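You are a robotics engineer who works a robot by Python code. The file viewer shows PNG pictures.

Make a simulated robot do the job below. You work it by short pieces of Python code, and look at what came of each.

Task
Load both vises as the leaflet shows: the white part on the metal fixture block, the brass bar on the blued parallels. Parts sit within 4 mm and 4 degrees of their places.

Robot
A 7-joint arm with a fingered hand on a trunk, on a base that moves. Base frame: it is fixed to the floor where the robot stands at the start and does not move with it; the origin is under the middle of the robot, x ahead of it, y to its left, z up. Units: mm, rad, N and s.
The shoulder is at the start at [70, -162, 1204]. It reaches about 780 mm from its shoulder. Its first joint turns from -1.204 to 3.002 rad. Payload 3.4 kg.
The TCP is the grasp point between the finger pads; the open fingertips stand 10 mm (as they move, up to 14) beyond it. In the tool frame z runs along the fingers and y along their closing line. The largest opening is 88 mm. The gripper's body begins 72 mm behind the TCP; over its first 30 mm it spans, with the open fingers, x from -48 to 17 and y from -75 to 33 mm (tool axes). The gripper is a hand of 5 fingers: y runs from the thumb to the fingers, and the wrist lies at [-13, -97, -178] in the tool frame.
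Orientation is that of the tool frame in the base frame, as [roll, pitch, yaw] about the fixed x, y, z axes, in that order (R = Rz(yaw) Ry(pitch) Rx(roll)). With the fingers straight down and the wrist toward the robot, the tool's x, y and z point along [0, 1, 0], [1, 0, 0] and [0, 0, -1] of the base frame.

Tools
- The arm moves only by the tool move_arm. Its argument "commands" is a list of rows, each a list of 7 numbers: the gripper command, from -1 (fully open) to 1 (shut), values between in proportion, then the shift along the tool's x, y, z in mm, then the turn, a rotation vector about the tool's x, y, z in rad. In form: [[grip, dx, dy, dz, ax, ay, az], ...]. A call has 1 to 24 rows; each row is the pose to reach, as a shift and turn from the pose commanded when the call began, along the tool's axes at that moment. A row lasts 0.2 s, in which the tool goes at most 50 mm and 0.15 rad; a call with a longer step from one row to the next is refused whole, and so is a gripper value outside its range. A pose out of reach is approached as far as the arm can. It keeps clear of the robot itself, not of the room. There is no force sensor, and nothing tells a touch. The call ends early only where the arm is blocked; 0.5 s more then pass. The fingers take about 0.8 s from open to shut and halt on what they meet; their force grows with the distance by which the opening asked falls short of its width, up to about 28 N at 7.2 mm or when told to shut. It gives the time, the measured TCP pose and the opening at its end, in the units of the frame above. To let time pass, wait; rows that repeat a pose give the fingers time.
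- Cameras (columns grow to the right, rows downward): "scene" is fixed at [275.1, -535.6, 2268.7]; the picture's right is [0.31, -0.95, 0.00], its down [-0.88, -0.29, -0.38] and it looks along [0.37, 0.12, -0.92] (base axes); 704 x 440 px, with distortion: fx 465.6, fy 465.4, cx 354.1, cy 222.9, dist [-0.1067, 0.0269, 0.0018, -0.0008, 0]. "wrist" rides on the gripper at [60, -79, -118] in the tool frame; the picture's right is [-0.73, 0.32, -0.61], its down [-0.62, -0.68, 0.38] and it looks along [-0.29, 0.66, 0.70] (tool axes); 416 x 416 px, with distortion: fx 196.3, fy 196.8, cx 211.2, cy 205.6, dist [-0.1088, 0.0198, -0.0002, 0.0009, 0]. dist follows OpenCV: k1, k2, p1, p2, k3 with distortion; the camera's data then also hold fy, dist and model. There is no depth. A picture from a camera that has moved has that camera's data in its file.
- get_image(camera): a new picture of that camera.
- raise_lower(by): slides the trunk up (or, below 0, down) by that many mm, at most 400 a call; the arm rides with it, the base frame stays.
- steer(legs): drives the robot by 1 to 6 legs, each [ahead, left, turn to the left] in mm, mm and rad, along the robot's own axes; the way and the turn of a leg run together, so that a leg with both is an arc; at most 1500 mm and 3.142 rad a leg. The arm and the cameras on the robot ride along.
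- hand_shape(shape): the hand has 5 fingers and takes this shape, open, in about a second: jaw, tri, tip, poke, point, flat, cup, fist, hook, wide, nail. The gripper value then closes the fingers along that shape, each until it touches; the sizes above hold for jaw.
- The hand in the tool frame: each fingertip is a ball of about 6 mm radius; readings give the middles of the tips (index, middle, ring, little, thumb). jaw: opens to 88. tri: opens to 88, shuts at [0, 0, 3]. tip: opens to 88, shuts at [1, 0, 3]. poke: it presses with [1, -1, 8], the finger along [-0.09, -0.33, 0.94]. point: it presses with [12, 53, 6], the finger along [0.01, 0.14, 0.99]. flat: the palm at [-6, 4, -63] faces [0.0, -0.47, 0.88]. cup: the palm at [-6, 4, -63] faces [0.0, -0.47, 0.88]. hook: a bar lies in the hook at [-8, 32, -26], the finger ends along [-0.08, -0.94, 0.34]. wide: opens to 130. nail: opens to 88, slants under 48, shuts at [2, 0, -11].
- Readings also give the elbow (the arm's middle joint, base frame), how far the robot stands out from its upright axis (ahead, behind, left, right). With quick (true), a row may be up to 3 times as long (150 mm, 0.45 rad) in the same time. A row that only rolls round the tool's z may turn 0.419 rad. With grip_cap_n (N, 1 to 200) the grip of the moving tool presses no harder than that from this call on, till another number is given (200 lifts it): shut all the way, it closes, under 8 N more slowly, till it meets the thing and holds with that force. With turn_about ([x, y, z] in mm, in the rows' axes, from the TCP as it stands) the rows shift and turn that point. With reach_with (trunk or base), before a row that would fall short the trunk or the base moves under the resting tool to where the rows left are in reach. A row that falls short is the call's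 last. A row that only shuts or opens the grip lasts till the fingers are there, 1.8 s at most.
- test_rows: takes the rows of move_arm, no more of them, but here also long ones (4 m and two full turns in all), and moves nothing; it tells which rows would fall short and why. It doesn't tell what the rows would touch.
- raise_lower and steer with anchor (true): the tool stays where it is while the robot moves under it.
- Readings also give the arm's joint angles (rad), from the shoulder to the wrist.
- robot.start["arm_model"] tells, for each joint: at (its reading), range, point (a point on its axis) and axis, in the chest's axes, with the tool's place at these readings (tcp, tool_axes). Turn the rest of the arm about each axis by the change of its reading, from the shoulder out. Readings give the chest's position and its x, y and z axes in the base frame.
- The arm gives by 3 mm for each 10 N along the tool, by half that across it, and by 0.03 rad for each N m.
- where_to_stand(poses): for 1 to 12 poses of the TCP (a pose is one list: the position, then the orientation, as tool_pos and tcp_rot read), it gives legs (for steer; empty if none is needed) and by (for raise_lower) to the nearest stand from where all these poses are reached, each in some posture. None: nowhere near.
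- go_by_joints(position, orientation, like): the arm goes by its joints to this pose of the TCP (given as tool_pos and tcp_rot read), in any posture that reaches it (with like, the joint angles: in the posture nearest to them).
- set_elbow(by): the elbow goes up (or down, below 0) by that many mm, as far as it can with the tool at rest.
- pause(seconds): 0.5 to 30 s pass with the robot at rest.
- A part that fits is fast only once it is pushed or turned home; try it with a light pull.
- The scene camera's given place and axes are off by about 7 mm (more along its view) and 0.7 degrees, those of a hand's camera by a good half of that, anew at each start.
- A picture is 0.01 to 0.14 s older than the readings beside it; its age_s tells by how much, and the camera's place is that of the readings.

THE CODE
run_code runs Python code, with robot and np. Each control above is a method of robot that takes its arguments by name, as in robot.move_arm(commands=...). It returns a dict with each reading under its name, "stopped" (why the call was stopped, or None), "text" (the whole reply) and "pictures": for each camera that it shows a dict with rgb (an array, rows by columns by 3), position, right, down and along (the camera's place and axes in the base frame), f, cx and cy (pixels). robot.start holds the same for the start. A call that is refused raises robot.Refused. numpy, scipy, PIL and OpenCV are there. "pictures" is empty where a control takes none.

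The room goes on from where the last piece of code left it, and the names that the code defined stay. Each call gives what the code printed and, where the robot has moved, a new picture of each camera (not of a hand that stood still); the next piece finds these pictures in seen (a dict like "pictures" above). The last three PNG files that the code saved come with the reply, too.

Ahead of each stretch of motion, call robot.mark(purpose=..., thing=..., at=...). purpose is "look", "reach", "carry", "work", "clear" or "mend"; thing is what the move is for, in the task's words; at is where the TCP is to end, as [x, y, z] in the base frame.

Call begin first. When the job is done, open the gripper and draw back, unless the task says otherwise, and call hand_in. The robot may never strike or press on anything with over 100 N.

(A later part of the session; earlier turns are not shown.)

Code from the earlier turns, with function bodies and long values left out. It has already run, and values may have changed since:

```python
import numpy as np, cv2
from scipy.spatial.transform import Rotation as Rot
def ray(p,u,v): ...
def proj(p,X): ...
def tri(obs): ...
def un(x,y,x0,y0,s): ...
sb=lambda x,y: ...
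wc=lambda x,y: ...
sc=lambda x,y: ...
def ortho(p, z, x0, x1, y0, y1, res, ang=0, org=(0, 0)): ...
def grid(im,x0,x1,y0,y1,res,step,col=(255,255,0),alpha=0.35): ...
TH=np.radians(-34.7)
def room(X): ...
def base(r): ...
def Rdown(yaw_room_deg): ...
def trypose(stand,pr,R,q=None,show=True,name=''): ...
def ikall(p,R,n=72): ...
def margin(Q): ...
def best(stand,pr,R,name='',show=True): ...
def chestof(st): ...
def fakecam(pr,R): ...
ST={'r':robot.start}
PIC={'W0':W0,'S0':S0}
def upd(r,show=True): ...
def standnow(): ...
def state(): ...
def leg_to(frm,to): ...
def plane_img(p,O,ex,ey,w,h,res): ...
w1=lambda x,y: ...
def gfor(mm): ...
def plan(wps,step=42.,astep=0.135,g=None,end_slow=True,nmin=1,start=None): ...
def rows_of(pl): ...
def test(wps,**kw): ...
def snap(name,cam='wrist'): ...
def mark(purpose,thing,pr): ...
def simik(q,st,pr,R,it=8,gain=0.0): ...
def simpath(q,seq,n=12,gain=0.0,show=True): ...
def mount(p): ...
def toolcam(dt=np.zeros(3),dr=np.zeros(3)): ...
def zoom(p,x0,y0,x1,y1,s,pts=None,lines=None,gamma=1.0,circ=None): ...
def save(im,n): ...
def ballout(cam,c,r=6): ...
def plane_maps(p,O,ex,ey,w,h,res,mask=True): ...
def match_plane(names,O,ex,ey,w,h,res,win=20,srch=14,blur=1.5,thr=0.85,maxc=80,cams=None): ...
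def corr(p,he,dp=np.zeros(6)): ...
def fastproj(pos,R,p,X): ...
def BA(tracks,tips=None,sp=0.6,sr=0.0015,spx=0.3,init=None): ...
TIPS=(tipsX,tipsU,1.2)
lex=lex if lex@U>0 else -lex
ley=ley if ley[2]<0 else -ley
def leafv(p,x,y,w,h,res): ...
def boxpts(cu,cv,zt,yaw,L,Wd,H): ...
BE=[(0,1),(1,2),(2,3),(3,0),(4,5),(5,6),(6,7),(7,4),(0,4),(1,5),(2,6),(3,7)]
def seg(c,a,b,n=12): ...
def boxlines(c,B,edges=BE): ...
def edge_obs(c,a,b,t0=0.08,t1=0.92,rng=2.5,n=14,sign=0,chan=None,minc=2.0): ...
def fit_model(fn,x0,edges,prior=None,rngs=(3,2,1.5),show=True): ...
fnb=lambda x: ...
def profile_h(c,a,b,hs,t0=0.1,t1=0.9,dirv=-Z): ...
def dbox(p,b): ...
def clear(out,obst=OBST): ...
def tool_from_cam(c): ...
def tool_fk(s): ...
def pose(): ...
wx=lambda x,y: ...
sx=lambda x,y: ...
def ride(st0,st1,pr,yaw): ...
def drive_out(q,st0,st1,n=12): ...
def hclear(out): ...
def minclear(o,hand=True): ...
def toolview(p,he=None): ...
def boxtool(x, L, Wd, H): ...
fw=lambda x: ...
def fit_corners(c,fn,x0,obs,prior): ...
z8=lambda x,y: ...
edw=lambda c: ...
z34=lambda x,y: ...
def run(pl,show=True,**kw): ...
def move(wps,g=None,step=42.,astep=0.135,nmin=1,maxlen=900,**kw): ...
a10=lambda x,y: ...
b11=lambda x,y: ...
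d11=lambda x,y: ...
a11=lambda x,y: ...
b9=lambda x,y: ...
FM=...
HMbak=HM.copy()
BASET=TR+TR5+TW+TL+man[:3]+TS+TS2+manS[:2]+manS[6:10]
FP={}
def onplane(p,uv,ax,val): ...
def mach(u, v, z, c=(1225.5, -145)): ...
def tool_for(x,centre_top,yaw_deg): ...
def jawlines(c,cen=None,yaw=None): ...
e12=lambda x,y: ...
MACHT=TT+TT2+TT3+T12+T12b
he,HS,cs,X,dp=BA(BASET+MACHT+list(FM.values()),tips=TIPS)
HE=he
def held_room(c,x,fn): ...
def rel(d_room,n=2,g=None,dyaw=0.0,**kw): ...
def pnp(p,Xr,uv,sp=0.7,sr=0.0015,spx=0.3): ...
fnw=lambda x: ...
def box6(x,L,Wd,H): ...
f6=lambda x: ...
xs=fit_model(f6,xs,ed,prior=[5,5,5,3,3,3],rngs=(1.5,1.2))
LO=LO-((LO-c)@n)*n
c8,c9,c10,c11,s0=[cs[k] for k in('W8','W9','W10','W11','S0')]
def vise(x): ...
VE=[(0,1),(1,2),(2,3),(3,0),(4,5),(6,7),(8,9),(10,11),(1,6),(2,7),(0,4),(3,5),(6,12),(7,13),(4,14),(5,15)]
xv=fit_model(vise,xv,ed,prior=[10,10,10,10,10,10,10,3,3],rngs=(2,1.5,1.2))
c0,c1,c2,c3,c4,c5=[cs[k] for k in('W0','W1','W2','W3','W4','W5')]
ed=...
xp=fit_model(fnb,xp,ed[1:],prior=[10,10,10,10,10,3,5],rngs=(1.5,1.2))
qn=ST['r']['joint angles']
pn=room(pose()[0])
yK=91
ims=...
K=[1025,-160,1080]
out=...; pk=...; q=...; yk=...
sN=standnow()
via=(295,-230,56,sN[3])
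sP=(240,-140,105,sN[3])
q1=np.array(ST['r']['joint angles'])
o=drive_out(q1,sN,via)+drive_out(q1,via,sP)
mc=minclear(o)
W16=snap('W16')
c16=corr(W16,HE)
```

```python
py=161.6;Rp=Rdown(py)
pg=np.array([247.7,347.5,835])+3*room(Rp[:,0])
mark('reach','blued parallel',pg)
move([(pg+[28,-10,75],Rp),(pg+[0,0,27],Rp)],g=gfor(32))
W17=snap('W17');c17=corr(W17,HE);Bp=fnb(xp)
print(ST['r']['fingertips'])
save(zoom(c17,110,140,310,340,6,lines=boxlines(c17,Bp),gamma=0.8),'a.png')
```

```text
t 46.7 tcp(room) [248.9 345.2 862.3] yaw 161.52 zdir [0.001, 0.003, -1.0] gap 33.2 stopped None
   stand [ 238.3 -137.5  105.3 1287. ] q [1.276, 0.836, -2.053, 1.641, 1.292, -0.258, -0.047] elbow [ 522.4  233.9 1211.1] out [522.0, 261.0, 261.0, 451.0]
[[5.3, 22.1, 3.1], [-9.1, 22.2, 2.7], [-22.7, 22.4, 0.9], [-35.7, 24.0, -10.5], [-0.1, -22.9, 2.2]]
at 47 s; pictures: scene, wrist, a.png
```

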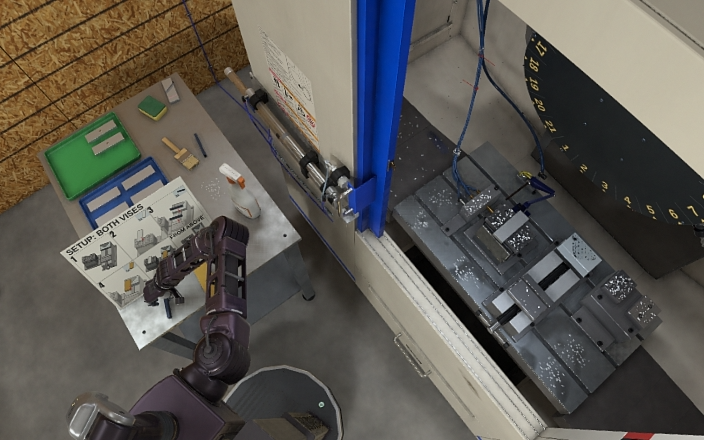

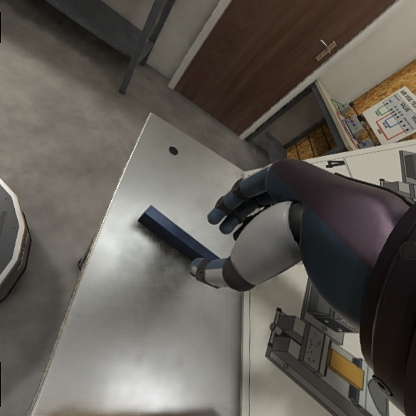

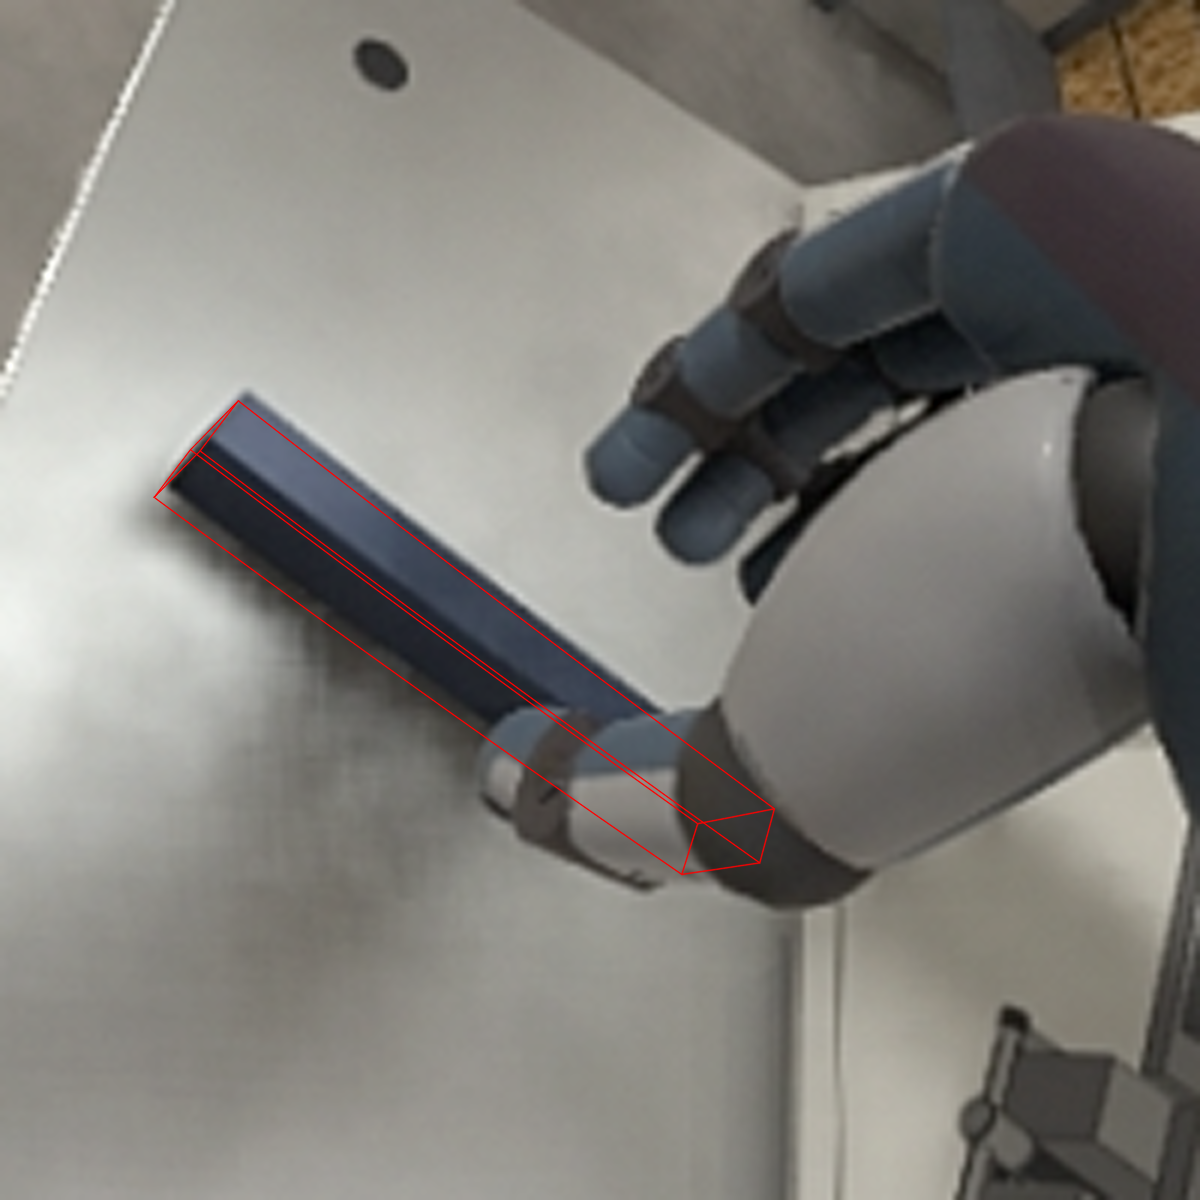

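```python
HM=HMbak.copy();cv2.fillPoly(HM,[np.array([[200,205],[215,190],[235,240],[215,262],[185,262],[185,280]],np.int32)],255)
cm={k:cs[k] for k in('W0','W1','W2','W3')};cm['W16']=c16;cm['W17']=c17
T16=match_plane(['W16','W17','W1','W0','W2'],LO,lex,ley,397,275,0.7,win=18,srch=14,blur=2.0,cams=cm,maxc=40)
T16=[t for t in T16 if('W16' in t or 'W17' in t) and len(t)>2];print(len(T16),sum('W17' in t for t in T16))
holeL={'S0':sb(513,1224),'W0':wc(363,758),'W1':w1(5,934),'W16':wc(431,433),'W17':un(381,65,110,140,6)}
extra=[holeL,{'W16':wc(388,381),'W17':(151,113),'W0':wc(331,824)},{'W16':wc(764,47+6),'W17':(323,43)}][:2]
BASET2=BASET+T16+extra
he,HS,cs,X,dp=BA(BASET2+MACHT+list(FM.values()),tips=TIPS);HE=he
FPold=dict(FP)
for (k,t),x in zip(FM.items(),X[-len(FM):]): FP[k]=room(x)
print('shift of machine points',np.mean([FP[k]-FPold[k] for k in FM],0))
print({k:v for k,v in zip(sorted(cs),np.round(dp,3).tolist()) if k in('W16','W17')},room(X[len(BASET2)-2:len(BASET2)]))
c0,c1,c2,c16,c17=[cs[k] for k in('W0','W1','W2','W16','W17')]
sm=dict(n=4,t0=.3,t1=.7)
ed=[(c1,2,3,{}),(c1,1,2,sm),(c1,7,4,sm),(c1,4,5,{}),(c2,2,3,dict(t1=0.55)),(c2,0,1,dict(t0=0.45)),(c2,4,5,dict(t0=0.45)),(c2,1,2,sm),(c2,1,5,sm),(c0,0,1,{}),(c0,6,7,{}),
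    (c16,2,3,{}),(c16,0,1,{}),(c16,4,5,{}),(c16,3,0,sm),(c16,1,2,sm),(c17,2,3,dict(t0=0.4)),(c17,0,1,dict(t1=0.5)),(c17,4,5,dict(t1=0.5)),(c17,3,0,sm),(c17,0,4,sm)]
xp=fit_model(fnb,xp,ed,prior=[10,10,10,10,10,3,5],rngs=(2,1.5,1.2))
print(room(tool_from_cam(c17)[0]))
save(zoom(c17,125,190,235,280,10,lines=boxlines(c17,fnb(xp)),gamma=0.8),'a.png')
```

```text
38 7
median px 0.05 he [-2.88, 1.41, 2.07] [-0.0011, -0.0072, 0.0001] sd [0.5403, 0.5137, 0.7897, 0.0011, 0.001, 0.0008]
scene [-0.9725, -5.7286, 2.6797, -0.0033, -0.0033, 0.0072]
shift of machine points [-0.4 -0.9  0.6]
{'W16': [0.417, 0.704, -0.645, -0.002, 0.001, 0.001], 'W17': [0.115, -0.616, -0.181, -0.0, -0.001, -0.0]} [[139.6 311.1 820. ]
 [100.8 273.2 818.8]]
fit [247.05, 346.66, 838.7, 71.34, 103.99, 9.12, 18.74]
  sd [0.11, 0.14, 0.2, 0.12, 0.25, 0.12, 0.21]
  res [(2, 3, 14, 0.0), (1, 2, 4, -0.01), (7, 4, 4, -0.15), (4, 5, 14, 0.1), (2, 3, 14, 0.1), (0, 1, 14, -0.0), (4, 5, 14, 0.0), (1, 2, 4, 0.04), (1, 5, 4, -0.08), (0, 1, 14, 0.0), (6, 7, 14, -0.05), (2, 3, 14, -0.3), (0, 1, 14, 0.3), (4, 5, 14, 0.2), (3, 0, 4, -0.0), (1, 2, 4, -0.11), (2, 3, 14, 0.05), (0, 1, 14, -0.1), (4, 5, 14, -0.09), (3, 0, 4, 0.09), (0, 4, 4, 0.04)]
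[248.6 345.7 861.5]
at 47 s; pictures: a.png
```

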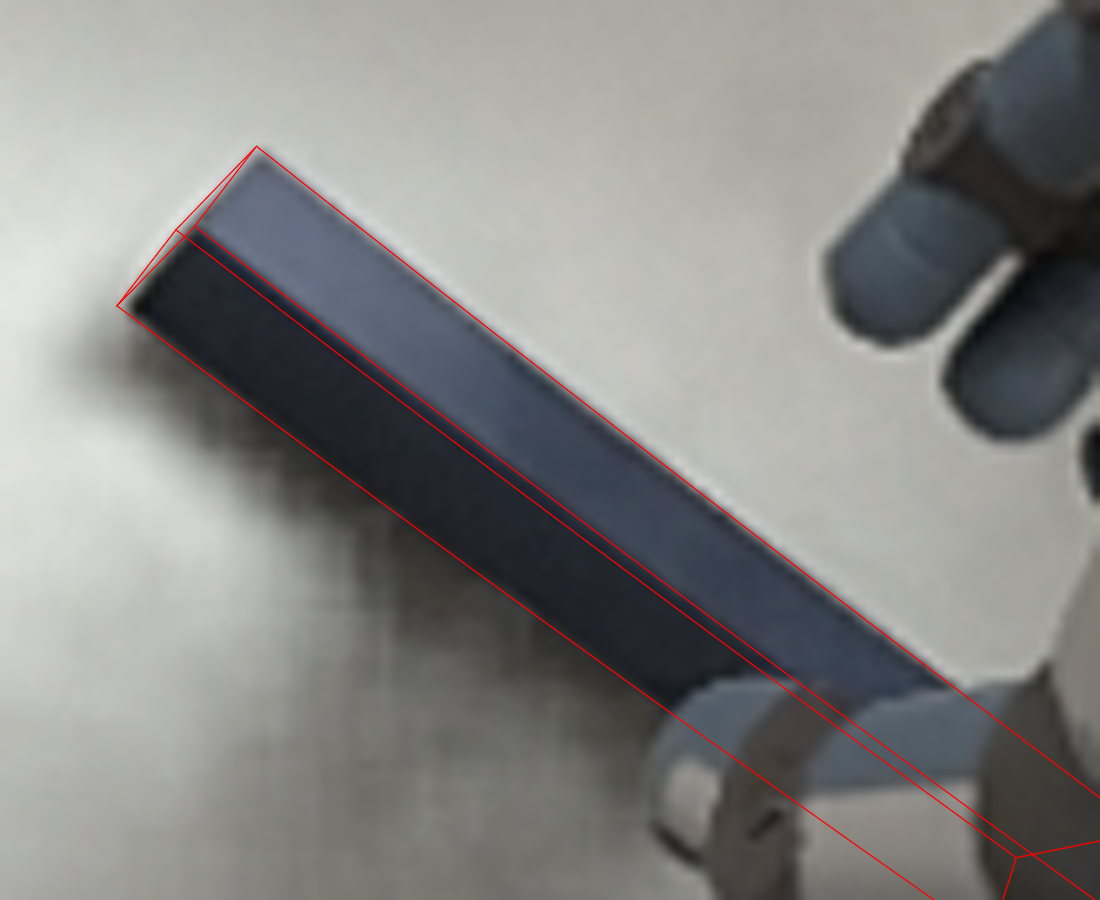

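```python
py=161.3;Rp=Rdown(py)
pg=np.array([xp[0],xp[1],834.5])+3*room(Rp[:,0])+0.7*room(Rp[:,1])
mark('reach','blued parallel',pg)
pl=plan([(pg,Rp)],step=14)
pl+=[(pl[-1][0],pl[-1][1],1.0)]
run(pl,grip_cap_n=14)
print(ST['r']['fingertips'])
W18=snap('W18');t18=toolview(W18)
fp=lambda x:boxtool(x,104,9,18)
edp=lambda c:[(c,3,0,dict(n=4,t0=.3,t1=.7)),(c,0,1,dict(t1=0.38)),(c,2,3,dict(t0=0.62)),(c,4,5,dict(t1=0.33,n=10)),(c,0,4,dict(n=4,t0=.3,t1=.7))]
p0,Ra=pose();x0=np.r_[(base([xp[0],xp[1],xp[2]])-p0)@Ra,0,0,0];print(x0)
x18=fit_model(fp,x0,edp(t18),prior=[3,3,1.5,6,2,5],rngs=(3,2,1.5,1.2))
save(zoom(t18,125,160,285,320,7.5,lines=boxlines(t18,fp(x18)),gamma=0.8),'a.png')
```

```text
t 49.5 tcp(room) [245.4 342.4 833.9] yaw 161.55 zdir [0.001, 0.003, -1.0] gap 6.7 stopped None
   stand [ 238.3 -137.4  105.3 1287. ] q [1.208, 0.787, -2.051, 1.56, 1.281, -0.209, -0.058] elbow [ 509.6  234.5 1193.1] out [516.0, 261.0, 261.0, 440.0]
[[5.2, 4.9, 3.4], [-8.8, 4.3, 2.8], [-23.0, 5.6, -0.4], [-35.6, 1.4, -9.2], [0.8, -13.2, 2.1]]
[-4.6 -0.2 -4.8  0.   0.   0. ]
fit [-3.73, -5.4, -6.07, 0.94, 0.64, 2.65]
  sd [0.16, 0.8, 1.11, 0.55, 1.32, 1.01]
  res [(3, 0, 4, -0.07), (0, 1, 14, 0.09), (2, 3, 14, 0.08), (4, 5, 10, 0.02), (0, 4, 4, 0.1)]
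at 49 s; pictures: scene, wrist, a.png
```

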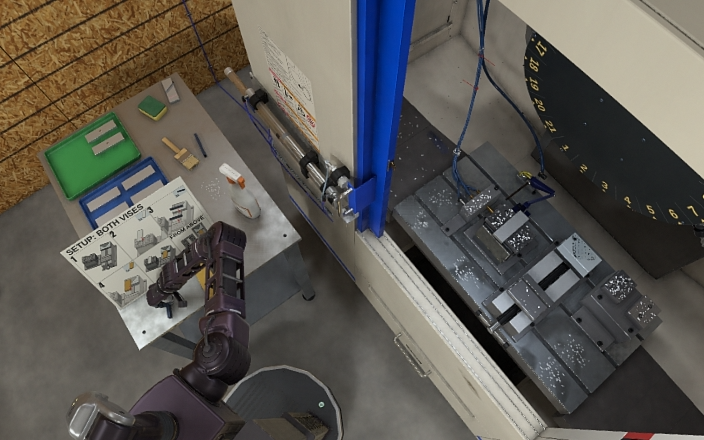

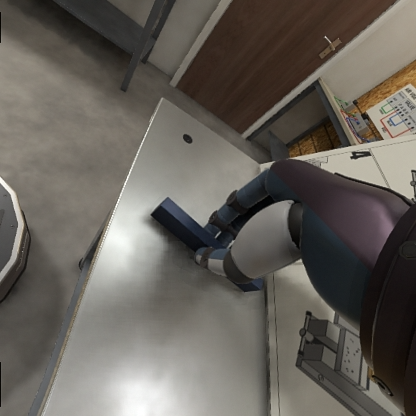

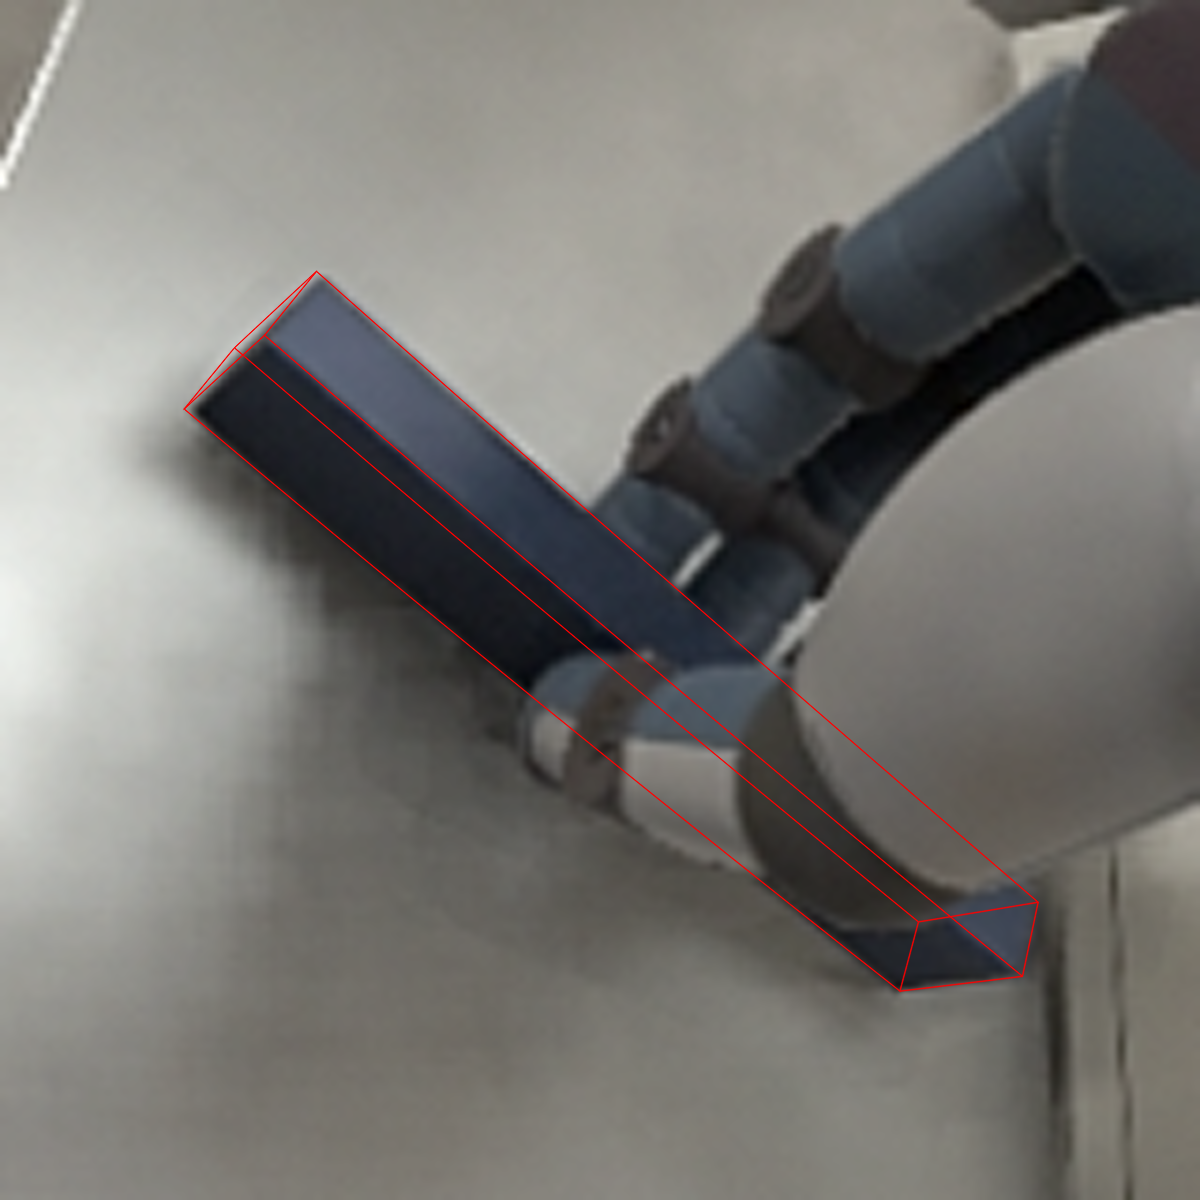

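```python
sN=standnow();M2=(522,-205,48,sN[3]);via=(295,-230,56,sN[3])
Kb=[452,286,1045];yb=145
p0=room(pose()[0])
wps=[(p0+[4,-2,35],Rp),(p0+[70,-25,130],Rdown(156)),(Kb,Rdown(yb))]
q,out=simpath(ST['r']['joint angles'],[(sN,p0,Rp)]+[(sN,p,R) for p,R in wps],gain=0.02);clear(out)
o=drive_out(q,sN,via)+drive_out(q,via,M2);mc=minclear(o);print({k:int(v) for k,v in mc.items()})
pk,yk=ride(sN,M2,Kb,yb);print(pk,yk)
q2,out=simpath(q,[(M2,pk,Rdown(yk)),(M2,[1170,-290,1030],Rdown(25)),(M2,[1258,-336,990],Rdown(0)),(M2,[1258,-336,960],Rdown(0))],gain=0.03);mc2=minclear(out,False);print({k:int(v) for k,v in mc2.items()},min(margin(x[0]) for x in out))
assert min(mc.values())>50 and min(mc2.values())>45
mark('carry','blued parallel',[1262,-337,960])
move(wps)
print(ST['r']['fingertips'])
assert ST['r']['finger_gap']>3
q=np.array(ST['r']['joint angles']);sN=standnow()
o=drive_out(q,sN,via)+drive_out(q,via,M2);mc=minclear(o);print({k:int(v) for k,v in mc.items()})
assert min(mc.values())>45
r=upd(robot.steer(legs=[leg_to(sN,via),leg_to(via,M2)]))
W19=snap('W19');t19=toolview(W19)
edp=lambda c:[(c,3,0,dict(n=4,t0=.3,t1=.7)),(c,0,1,dict(t1=0.38)),(c,2,3,dict(t0=0.62)),(c,4,5,dict(t1=0.33,n=10)),(c,0,4,dict(n=4,t0=.3,t1=.7)),(c,1,2,dict(n=4,t0=.25,t1=.7)),(c,1,5,dict(n=5,t0=.2,t1=.8)),(c,4,5,dict(t0=0.85,t1=0.96,n=4))]
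x19=fit_model(fp,x18,edp(t19),prior=[3,3,3,6,3,5],rngs=(3,2,1.5,1.2))
save(zoom(t19,125,160,285,320,7.5,lines=boxlines(t19,fp(x19)),gamma=0.7),'a.png')
```

```text
-> [249.4 340.4 868.9] err 0.0 m 0.60 [1.23, 0.87, -1.97, 1.68, 1.25, -0.32, -0.03] elbow [ 533.   226.7 1204.1] sh [ 375.5  -27.4 1287. ]
   -> [315.4 317.4 963.9] err 0.0 m 0.48 [1.37, 1.22, -1.88, 2.04, 1.27, -0.52, -0.0] elbow [ 613.8  168.3 1252.9] sh [ 375.5  -27.4 1287. ]
   -> [ 452  286 1045] err 0.0 m 0.35 [1.48, 1.74, -1.74, 2.17, 1.67, -0.73, -0.38] elbow [ 680.6   28.7 1284.7] sh [ 375.5  -27.4 1287. ]
   clear(elbow,upper,fore) {'bracket': (173, 173, 173), 'post': (208, 208, 208), 'bottle': (215, 215, 202), 'bench': (370, 370, 192), 'leaf': (271, 271, 156), 'leaf2': (299, 299, 108)}
{'bracket': 77, 'post': 120, 'postR': 82, 'bottle': 106}
[ 993.7 -155.9 1045. ] 87.72605117886637
   -> [1170 -290 1030] err 0.0 m 0.75 [1.41, 1.79, -1.73, 1.73, 1.22, -0.67, 0.54] elbow [ 890.9 -496.3 1289. ] sh [ 688.7 -260.9 1287. ]
   -> [1258 -336  990] err 0.0 m 0.78 [1.31, 1.55, -1.76, 1.26, 1.18, -0.63, 0.87] elbow [ 939.7 -442.8 1272.9] sh [ 688.7 -260.9 1287. ]
   -> [1258 -336  960] err 0.0 m 0.82 [1.19, 1.5, -1.75, 1.2, 1.17, -0.54, 0.93] elbow [ 946.4 -432.1 1263.8] sh [ 688.7 -260.9 1287. ]
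{'bracket': 364, 'post': 319, 'postR': 64, 'bottle': 709} 0.37212424581784154
t 52.4 tcp(room) [ 449.6  285.9 1048. ] yaw 145.00 zdir [-0.008, -0.007, -1.0] gap 3.4 stopped None
   stand [ 238.5 -137.1  105.3 1288.5] q [1.646, 1.745, -1.876, 2.164, 1.662, -0.771, -0.374] elbow [ 678.6   26.  1278.8] out [402.0, 261.0, 261.0, 536.0]
[[5.2, 4.9, 3.4], [-7.0, 3.4, 3.4], [-21.6, 3.9, -1.1], [-36.4, 0.5, -9.4], [0.8, -12.5, 2.2]]
{'bracket': 77, 'post': 119, 'postR': 82, 'bottle': 106}
t 57.0 tcp(room) [ 984.3 -152.9 1047.2] yaw 87.54 zdir [-0.007, -0.004, -1.0] gap 2.9 stopped None
   stand [ 512.4 -203.6   47.9 1288.7] q [1.644, 1.744, -1.873, 2.164, 1.655, -0.777, -0.365] elbow [ 888.8 -484.3 1275.7] out [402.0, 261.0, 261.0, 536.0]
fit [-2.31, -3.99, -9.16, 9.29, -1.68, 1.12]
  sd [0.44, 0.84, 1.16, 1.2, 1.04, 0.75]
  res [(3, 0, 2, -0.69), (0, 1, 4, -0.13), (2, 3, 9, -0.27), (4, 5, 4, -0.03), (0, 4, 2, 1.11), (1, 5, 4, -0.0), (4, 5, 4, -0.03)]
at 57 s; pictures: scene, wrist, a.png
```

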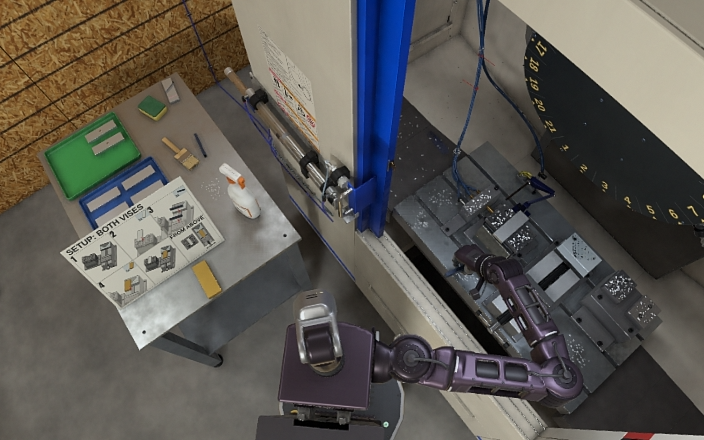

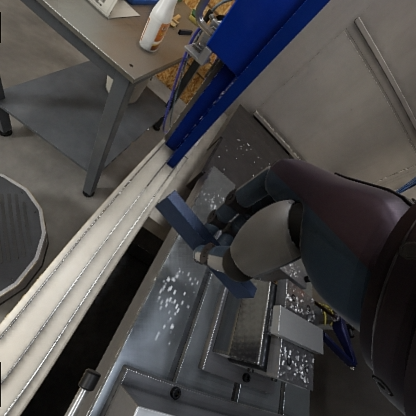

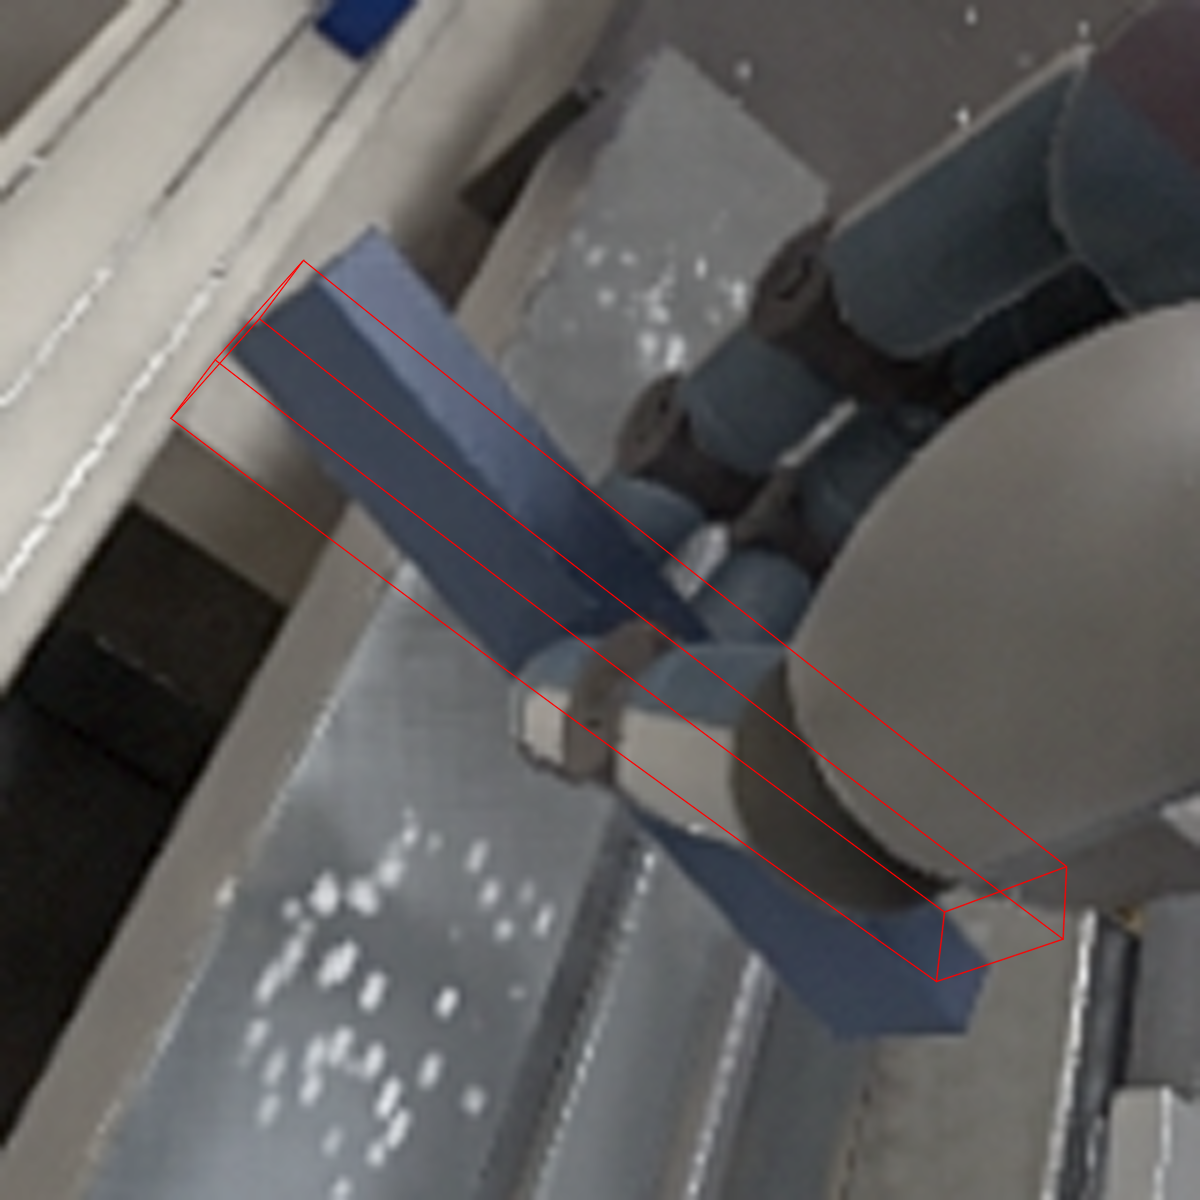

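```python
print(ST['r']['fingertips'])
z19=lambda x,y:un(x,y,125,160,7.5)
x19=fit_corners(t19,fp,x18,[(3,z19(374,226)),(0,z19(322,277)),(4,z19(226,346)),(5,z19(838,1039)),(1,z19(965,1031)),(2,z19(990,966))],np.array([8,8,8,15,15,15.]));print(x19)
edp2=lambda c:[(c,3,0,dict(n=4,t0=.3,t1=.7)),(c,0,1,dict(t1=0.38)),(c,2,3,dict(t0=0.62)),(c,4,5,dict(t1=0.36,n=10)),(c,0,4,dict(n=4,t0=.3,t1=.7)),(c,1,2,dict(n=4,t0=.25,t1=.7)),(c,1,5,dict(n=5,t0=.2,t1=.8)),(c,4,5,dict(t0=0.7,t1=0.96,n=6))]
x19=fit_model(fp,x19,edp2(t19),prior=[3,3,3,6,3,5],rngs=(1.5,1.2))
ft=np.array(ST['r']['fingertips']);Rh=Rot.from_rotvec(np.radians(x19[3:])).as_matrix()
print('tips in bar frame',(ft-x19[:3])@Rh)
save(zoom(t19,125,160,285,320,7.5,lines=boxlines(t19,fp(x19)),gamma=0.7),'a.png')
c19=corr(W19,HE)
save(zoom(c19,215,270,365,400,8,lines=boxlines(c19,f6(xs),BE[:5]),gamma=0.8),'b.png')
```

```text
[[5.9, 5.8, 2.4], [-10.1, 2.8, 2.7], [-21.6, 3.9, -1.1], [-36.4, 0.5, -9.4], [1.6, -11.8, 2.4]]
[-4.2 -5.  -4.1  1.8  4.6 10.5]
fit [-3.47, -6.34, -5.79, 1.27, 5.82, 9.42]
  sd [0.14, 0.48, 0.6, 0.62, 0.55, 0.41]
  res [(3, 0, 4, 0.15), (0, 1, 13, 0.12), (2, 3, 14, 0.09), (4, 5, 10, -0.09), (0, 4, 4, -0.2), (1, 2, 4, 0.02), (1, 5, 5, 0.03), (4, 5, 6, 0.2)]
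tips in bar frame [[ 10.4  10.7   8.9]
 [ -5.8  10.3   7.6]
 [-16.6  13.2   2.7]
 [-30.8  12.   -7.1]
 [  3.3  -6.    8.7]]
at 57 s; pictures: a.png, b.png
```

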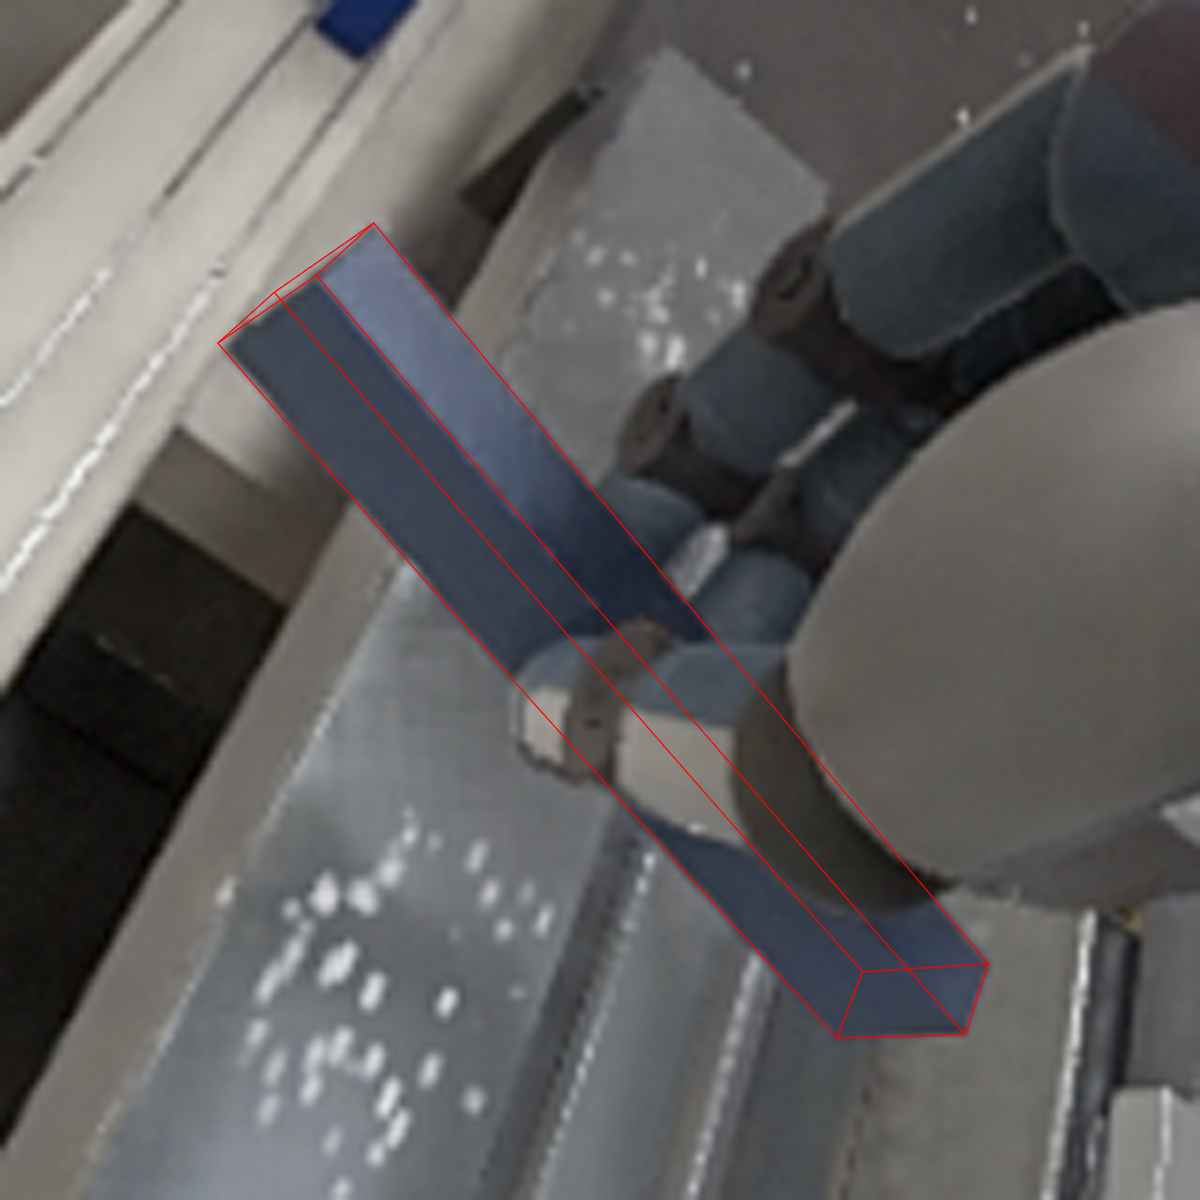

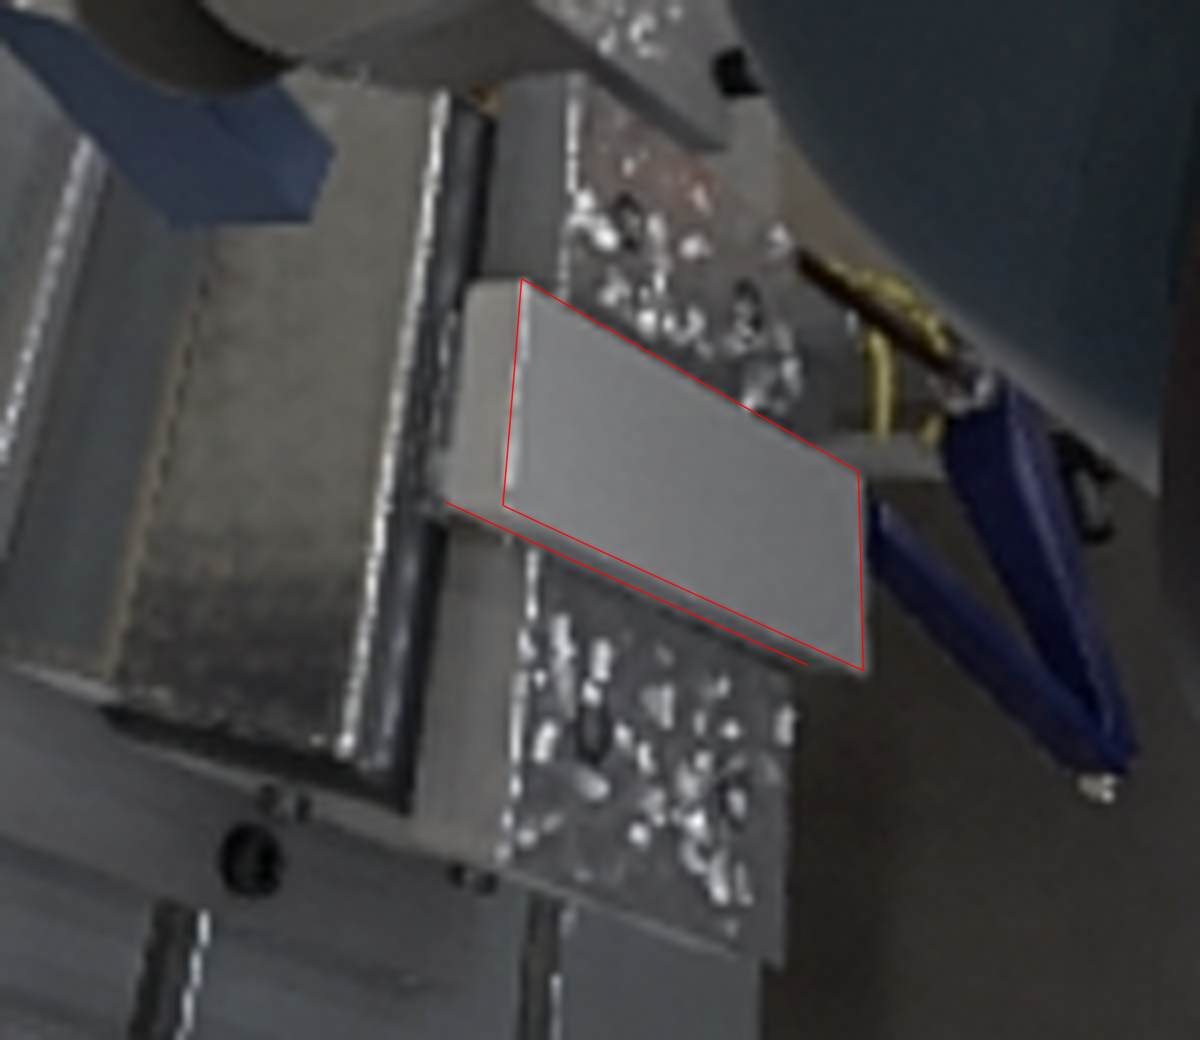

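```python
c8,c9,c10,c11,s0=[cs[k] for k in('W8','W9','W10','W11','S0')]
EDV=[(c11,4,5,dict(t0=0.05,t1=0.65)),(c11,1,2,dict(t0=0.05,t1=0.7)),(c11,6,7,dict(t0=0.05,t1=0.7)),(c11,8,9,dict(t0=0.1)),(c11,6,12,dict(t1=0.5)),
    (c9,4,5,{}),(c9,1,2,dict(t0=0.2)),(c9,6,7,dict(t0=0.3)),(c9,8,9,dict(t0=0.25)),(c9,3,2,dict(t0=0.25)),(c9,7,13,{}),(c9,6,12,dict(t0=0.5)),
    (c8,4,5,dict(t0=0.2,t1=0.85)),(c8,1,2,{}),(c8,6,7,{}),(c8,8,9,dict(t0=0.3)),(c8,3,2,dict(t0=0.3)),(c8,7,13,{}),(c8,6,12,{}),
    (s0,4,5,{}),(s0,1,2,{}),(s0,6,7,{}),(s0,3,2,dict(t0=0.2)),(s0,8,9,dict(t0=0.2)),(s0,6,12,{}),(s0,7,13,{})]
xv=fit_model(vise,xv,EDV,prior=[10,10,10,10,10,10,10,3,3],rngs=(1.5,1.2))
VY=-0.45
pt_,Rt_=tool_for(x19,[xv[1]-4.5-23,xv[2]-0.3,945.5+18+34],VY);print(pt_)
mark('carry','blued parallel',pt_-[0,0,34])
move([([1140,-280,1030],Rdown(42)),(pt_,Rt_)])
print(ST['r']['fingertips'])
W20=snap('W20');t20=toolview(W20);c20=corr(W20,HE)
x20=fit_model(fp,x19,edp2(t20),prior=[3,3,3,6,3,5],rngs=(3,2,1.5,1.2))
save(zoom(c20,60,110,330,380,5,lines=[(l,(0,255,0)) for l in boxlines(c20,vise(xv),VE)]+boxlines(t20,fp(x20)),gamma=0.7),'a.png')
```

```text
fit [1159.41, 1286.19, -337.19, 113.34, 946.33, 971.12, 969.15, -0.4, 13.82]
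  sd [0.08, 0.32, 0.12, 0.21, 0.38, 0.25, 0.34, 0.06, 0.13]
  res [(4, 5, 14, 0.08), (1, 2, 14, 0.0), (6, 7, 13, -0.02), (8, 9, 14, 0.25), (6, 12, 14, 0.46), (4, 5, 13, -0.23), (1, 2, 14, -0.21), (6, 7, 14, 0.01), (8, 9, 14, -0.21), (3, 2, 14, -0.14), (7, 13, 14, 0.23), (6, 12, 14, -0.28), (4, 5, 14, 0.18), (1, 2, 14, 0.0), (6, 7, 14, 0.13), (8, 9, 14, -0.25), (3, 2, 14, -0.23), (7, 13, 14, 0.17), (6, 12, 14, -0.29), (4, 5, 14, -0.11), (1, 2, 14, -0.01), (6, 7, 14, 0.23), (3, 2, 14, -0.04), (8, 9, 14, -0.1), (6, 12, 14, -0.1), (7, 13, 14, 0.08)]
[1264.6 -333.7  991.5]
t 60.0 tcp(room) [1266.9 -334.4  990.7] yaw 9.11 zdir [0.028, -0.098, -0.995] gap 3.1 stopped None
   stand [ 514.4 -203.9   47.9 1291.1] q [1.435, 1.485, -1.906, 1.157, 1.255, -0.578, 0.623] elbow [ 937.1 -422.7 1275.5] out [448.0, 261.0, 261.0, 696.0]
[[6.6, 4.7, 2.2], [-9.7, 3.4, 3.9], [-21.6, 3.9, -1.1], [-36.4, 0.5, -9.4], [1.3, -11.8, 1.7]]
fit [-3.51, -6.04, -5.83, 2.75, 7.33, 6.74]
  sd [0.21, 0.56, 0.68, 0.8, 0.54, 0.41]
  res [(3, 0, 4, 0.22), (0, 1, 14, 0.3), (2, 3, 14, 0.1), (4, 5, 10, -0.05), (0, 4, 4, -0.36), (1, 2, 4, 0.04), (1, 5, 5, 0.02), (4, 5, 6, 0.07)]
at 60 s; pictures: scene, wrist, a.png
```

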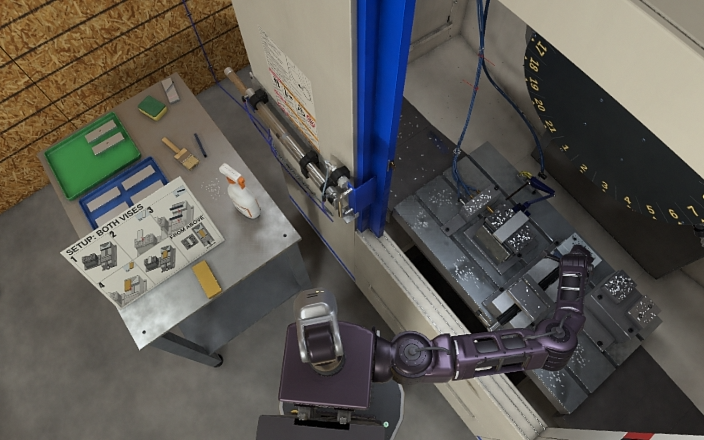

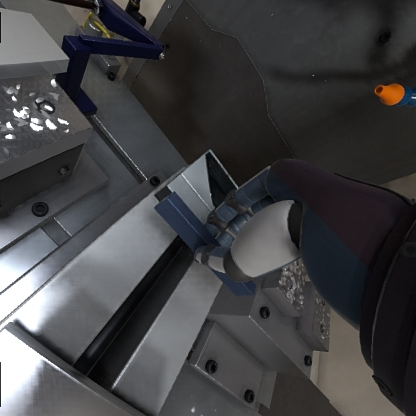

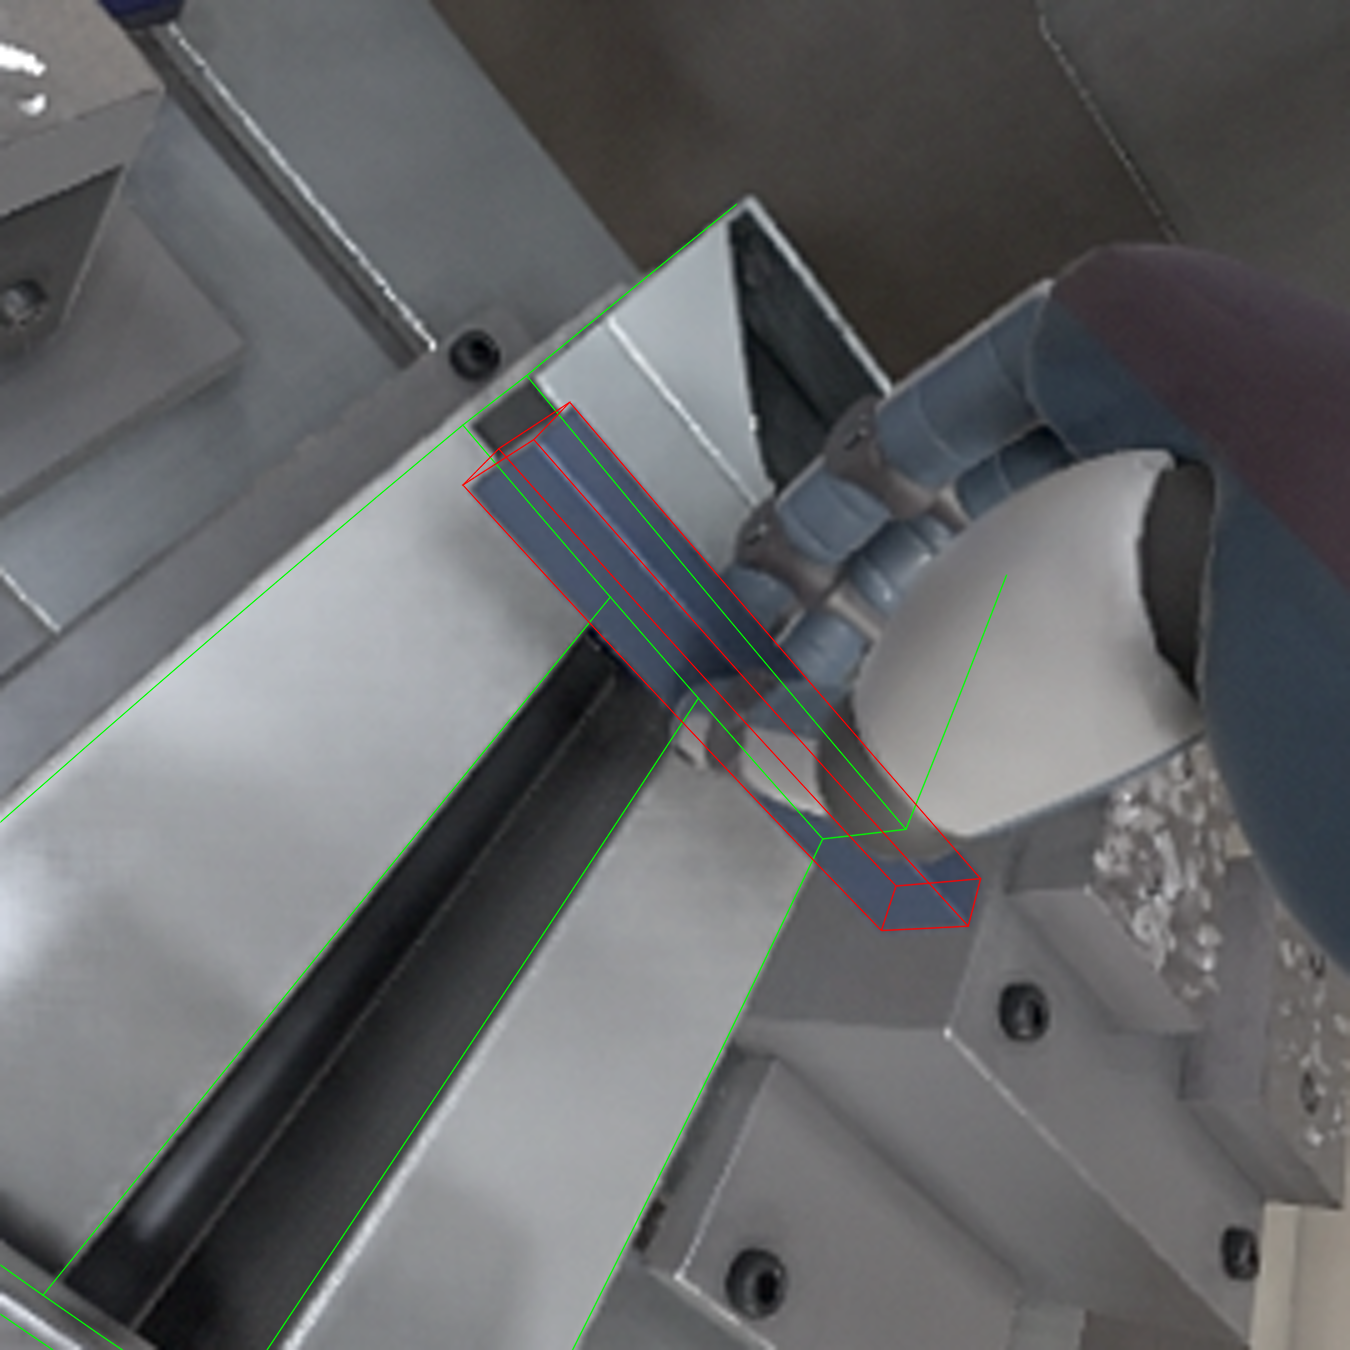

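```python
def blob(p,uv,r=5,dark=True):
    g=np.asarray(p['rgb']).astype(float).mean(2);u,v=uv
    for _ in range(4):
        ys,xs=np.mgrid[int(v)-r-2:int(v)+r+3,int(u)-r-2:int(u)+r+3];G=g[ys,xs];d=np.hypot(xs-u,ys-v)
        bg=np.median(G[(d>r)&(d<r+2)]);w=np.clip((bg-G)/(0.35*bg),0,1)*(d<=r)
        u,v=(w*xs).sum()/w.sum(),(w*ys).sum()/w.sum()
    return (u,v)
save(np.hstack([zoom(c20,0,60,110,230,6,gamma=0.7,pts=proj(c20,base([FP['cb4'],FP['boltR']]))),zoom(c20,306,20,416,190,6,gamma=0.6)]),'a.png')
o,d=ray(c20,376,90);o=room(o);d=room(d);print('nozzle2',[(o+d*s).round().tolist() for s in (150,200,250,300,400)])
vb=[(c20,(155,181)),(s0,un(434,125,495,225,7)),(cs['W11'],un(1055,1197-858,30,250,5.5))]
print(room(tri([(c,*uv) for c,uv in vb[:2]])[0]))
for nm,a,b in [('b1',(264.3,312.3),(838,666)),('b2',(211,366.5),(756,760)),('b3',(250,397),(840,853)),('b4',(307.5,360.5),(962,801))]:
    X_,e=tri([(c20,*blob(c20,a,6)),(s0,*blob(s0,sc(*b),3))]);print(nm,room(X_),e,proj(c8,X_),proj(c9,X_))
```

```text
nozzle2 [[1323.0, -308.0, 1116.0], [1371.0, -319.0, 1123.0], [1420.0, -329.0, 1129.0], [1468.0, -340.0, 1135.0], [1565.0, -360.0, 1147.0]]
[1354.7 -270.3  877.8]
b1 [1292.8 -469.7  949. ] [0.1, 0.1] [[288.9 410.5]] [[251.7 430.6]]
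b2 [1225.2 -486.9  880.7] [0.2, 0.2] [[229.4 422.2]] [[182.  442.2]]
b3 [1223.8 -576.1  881. ] [0.2, 0.2] [[232.6 511.4]] [[174.1 586.1]]
b4 [1292.6 -595.2  948.6] [0.0, 0.0] [[314.8 566.4]] [[279.2 704.1]]
at 60 s; pictures: a.png
```

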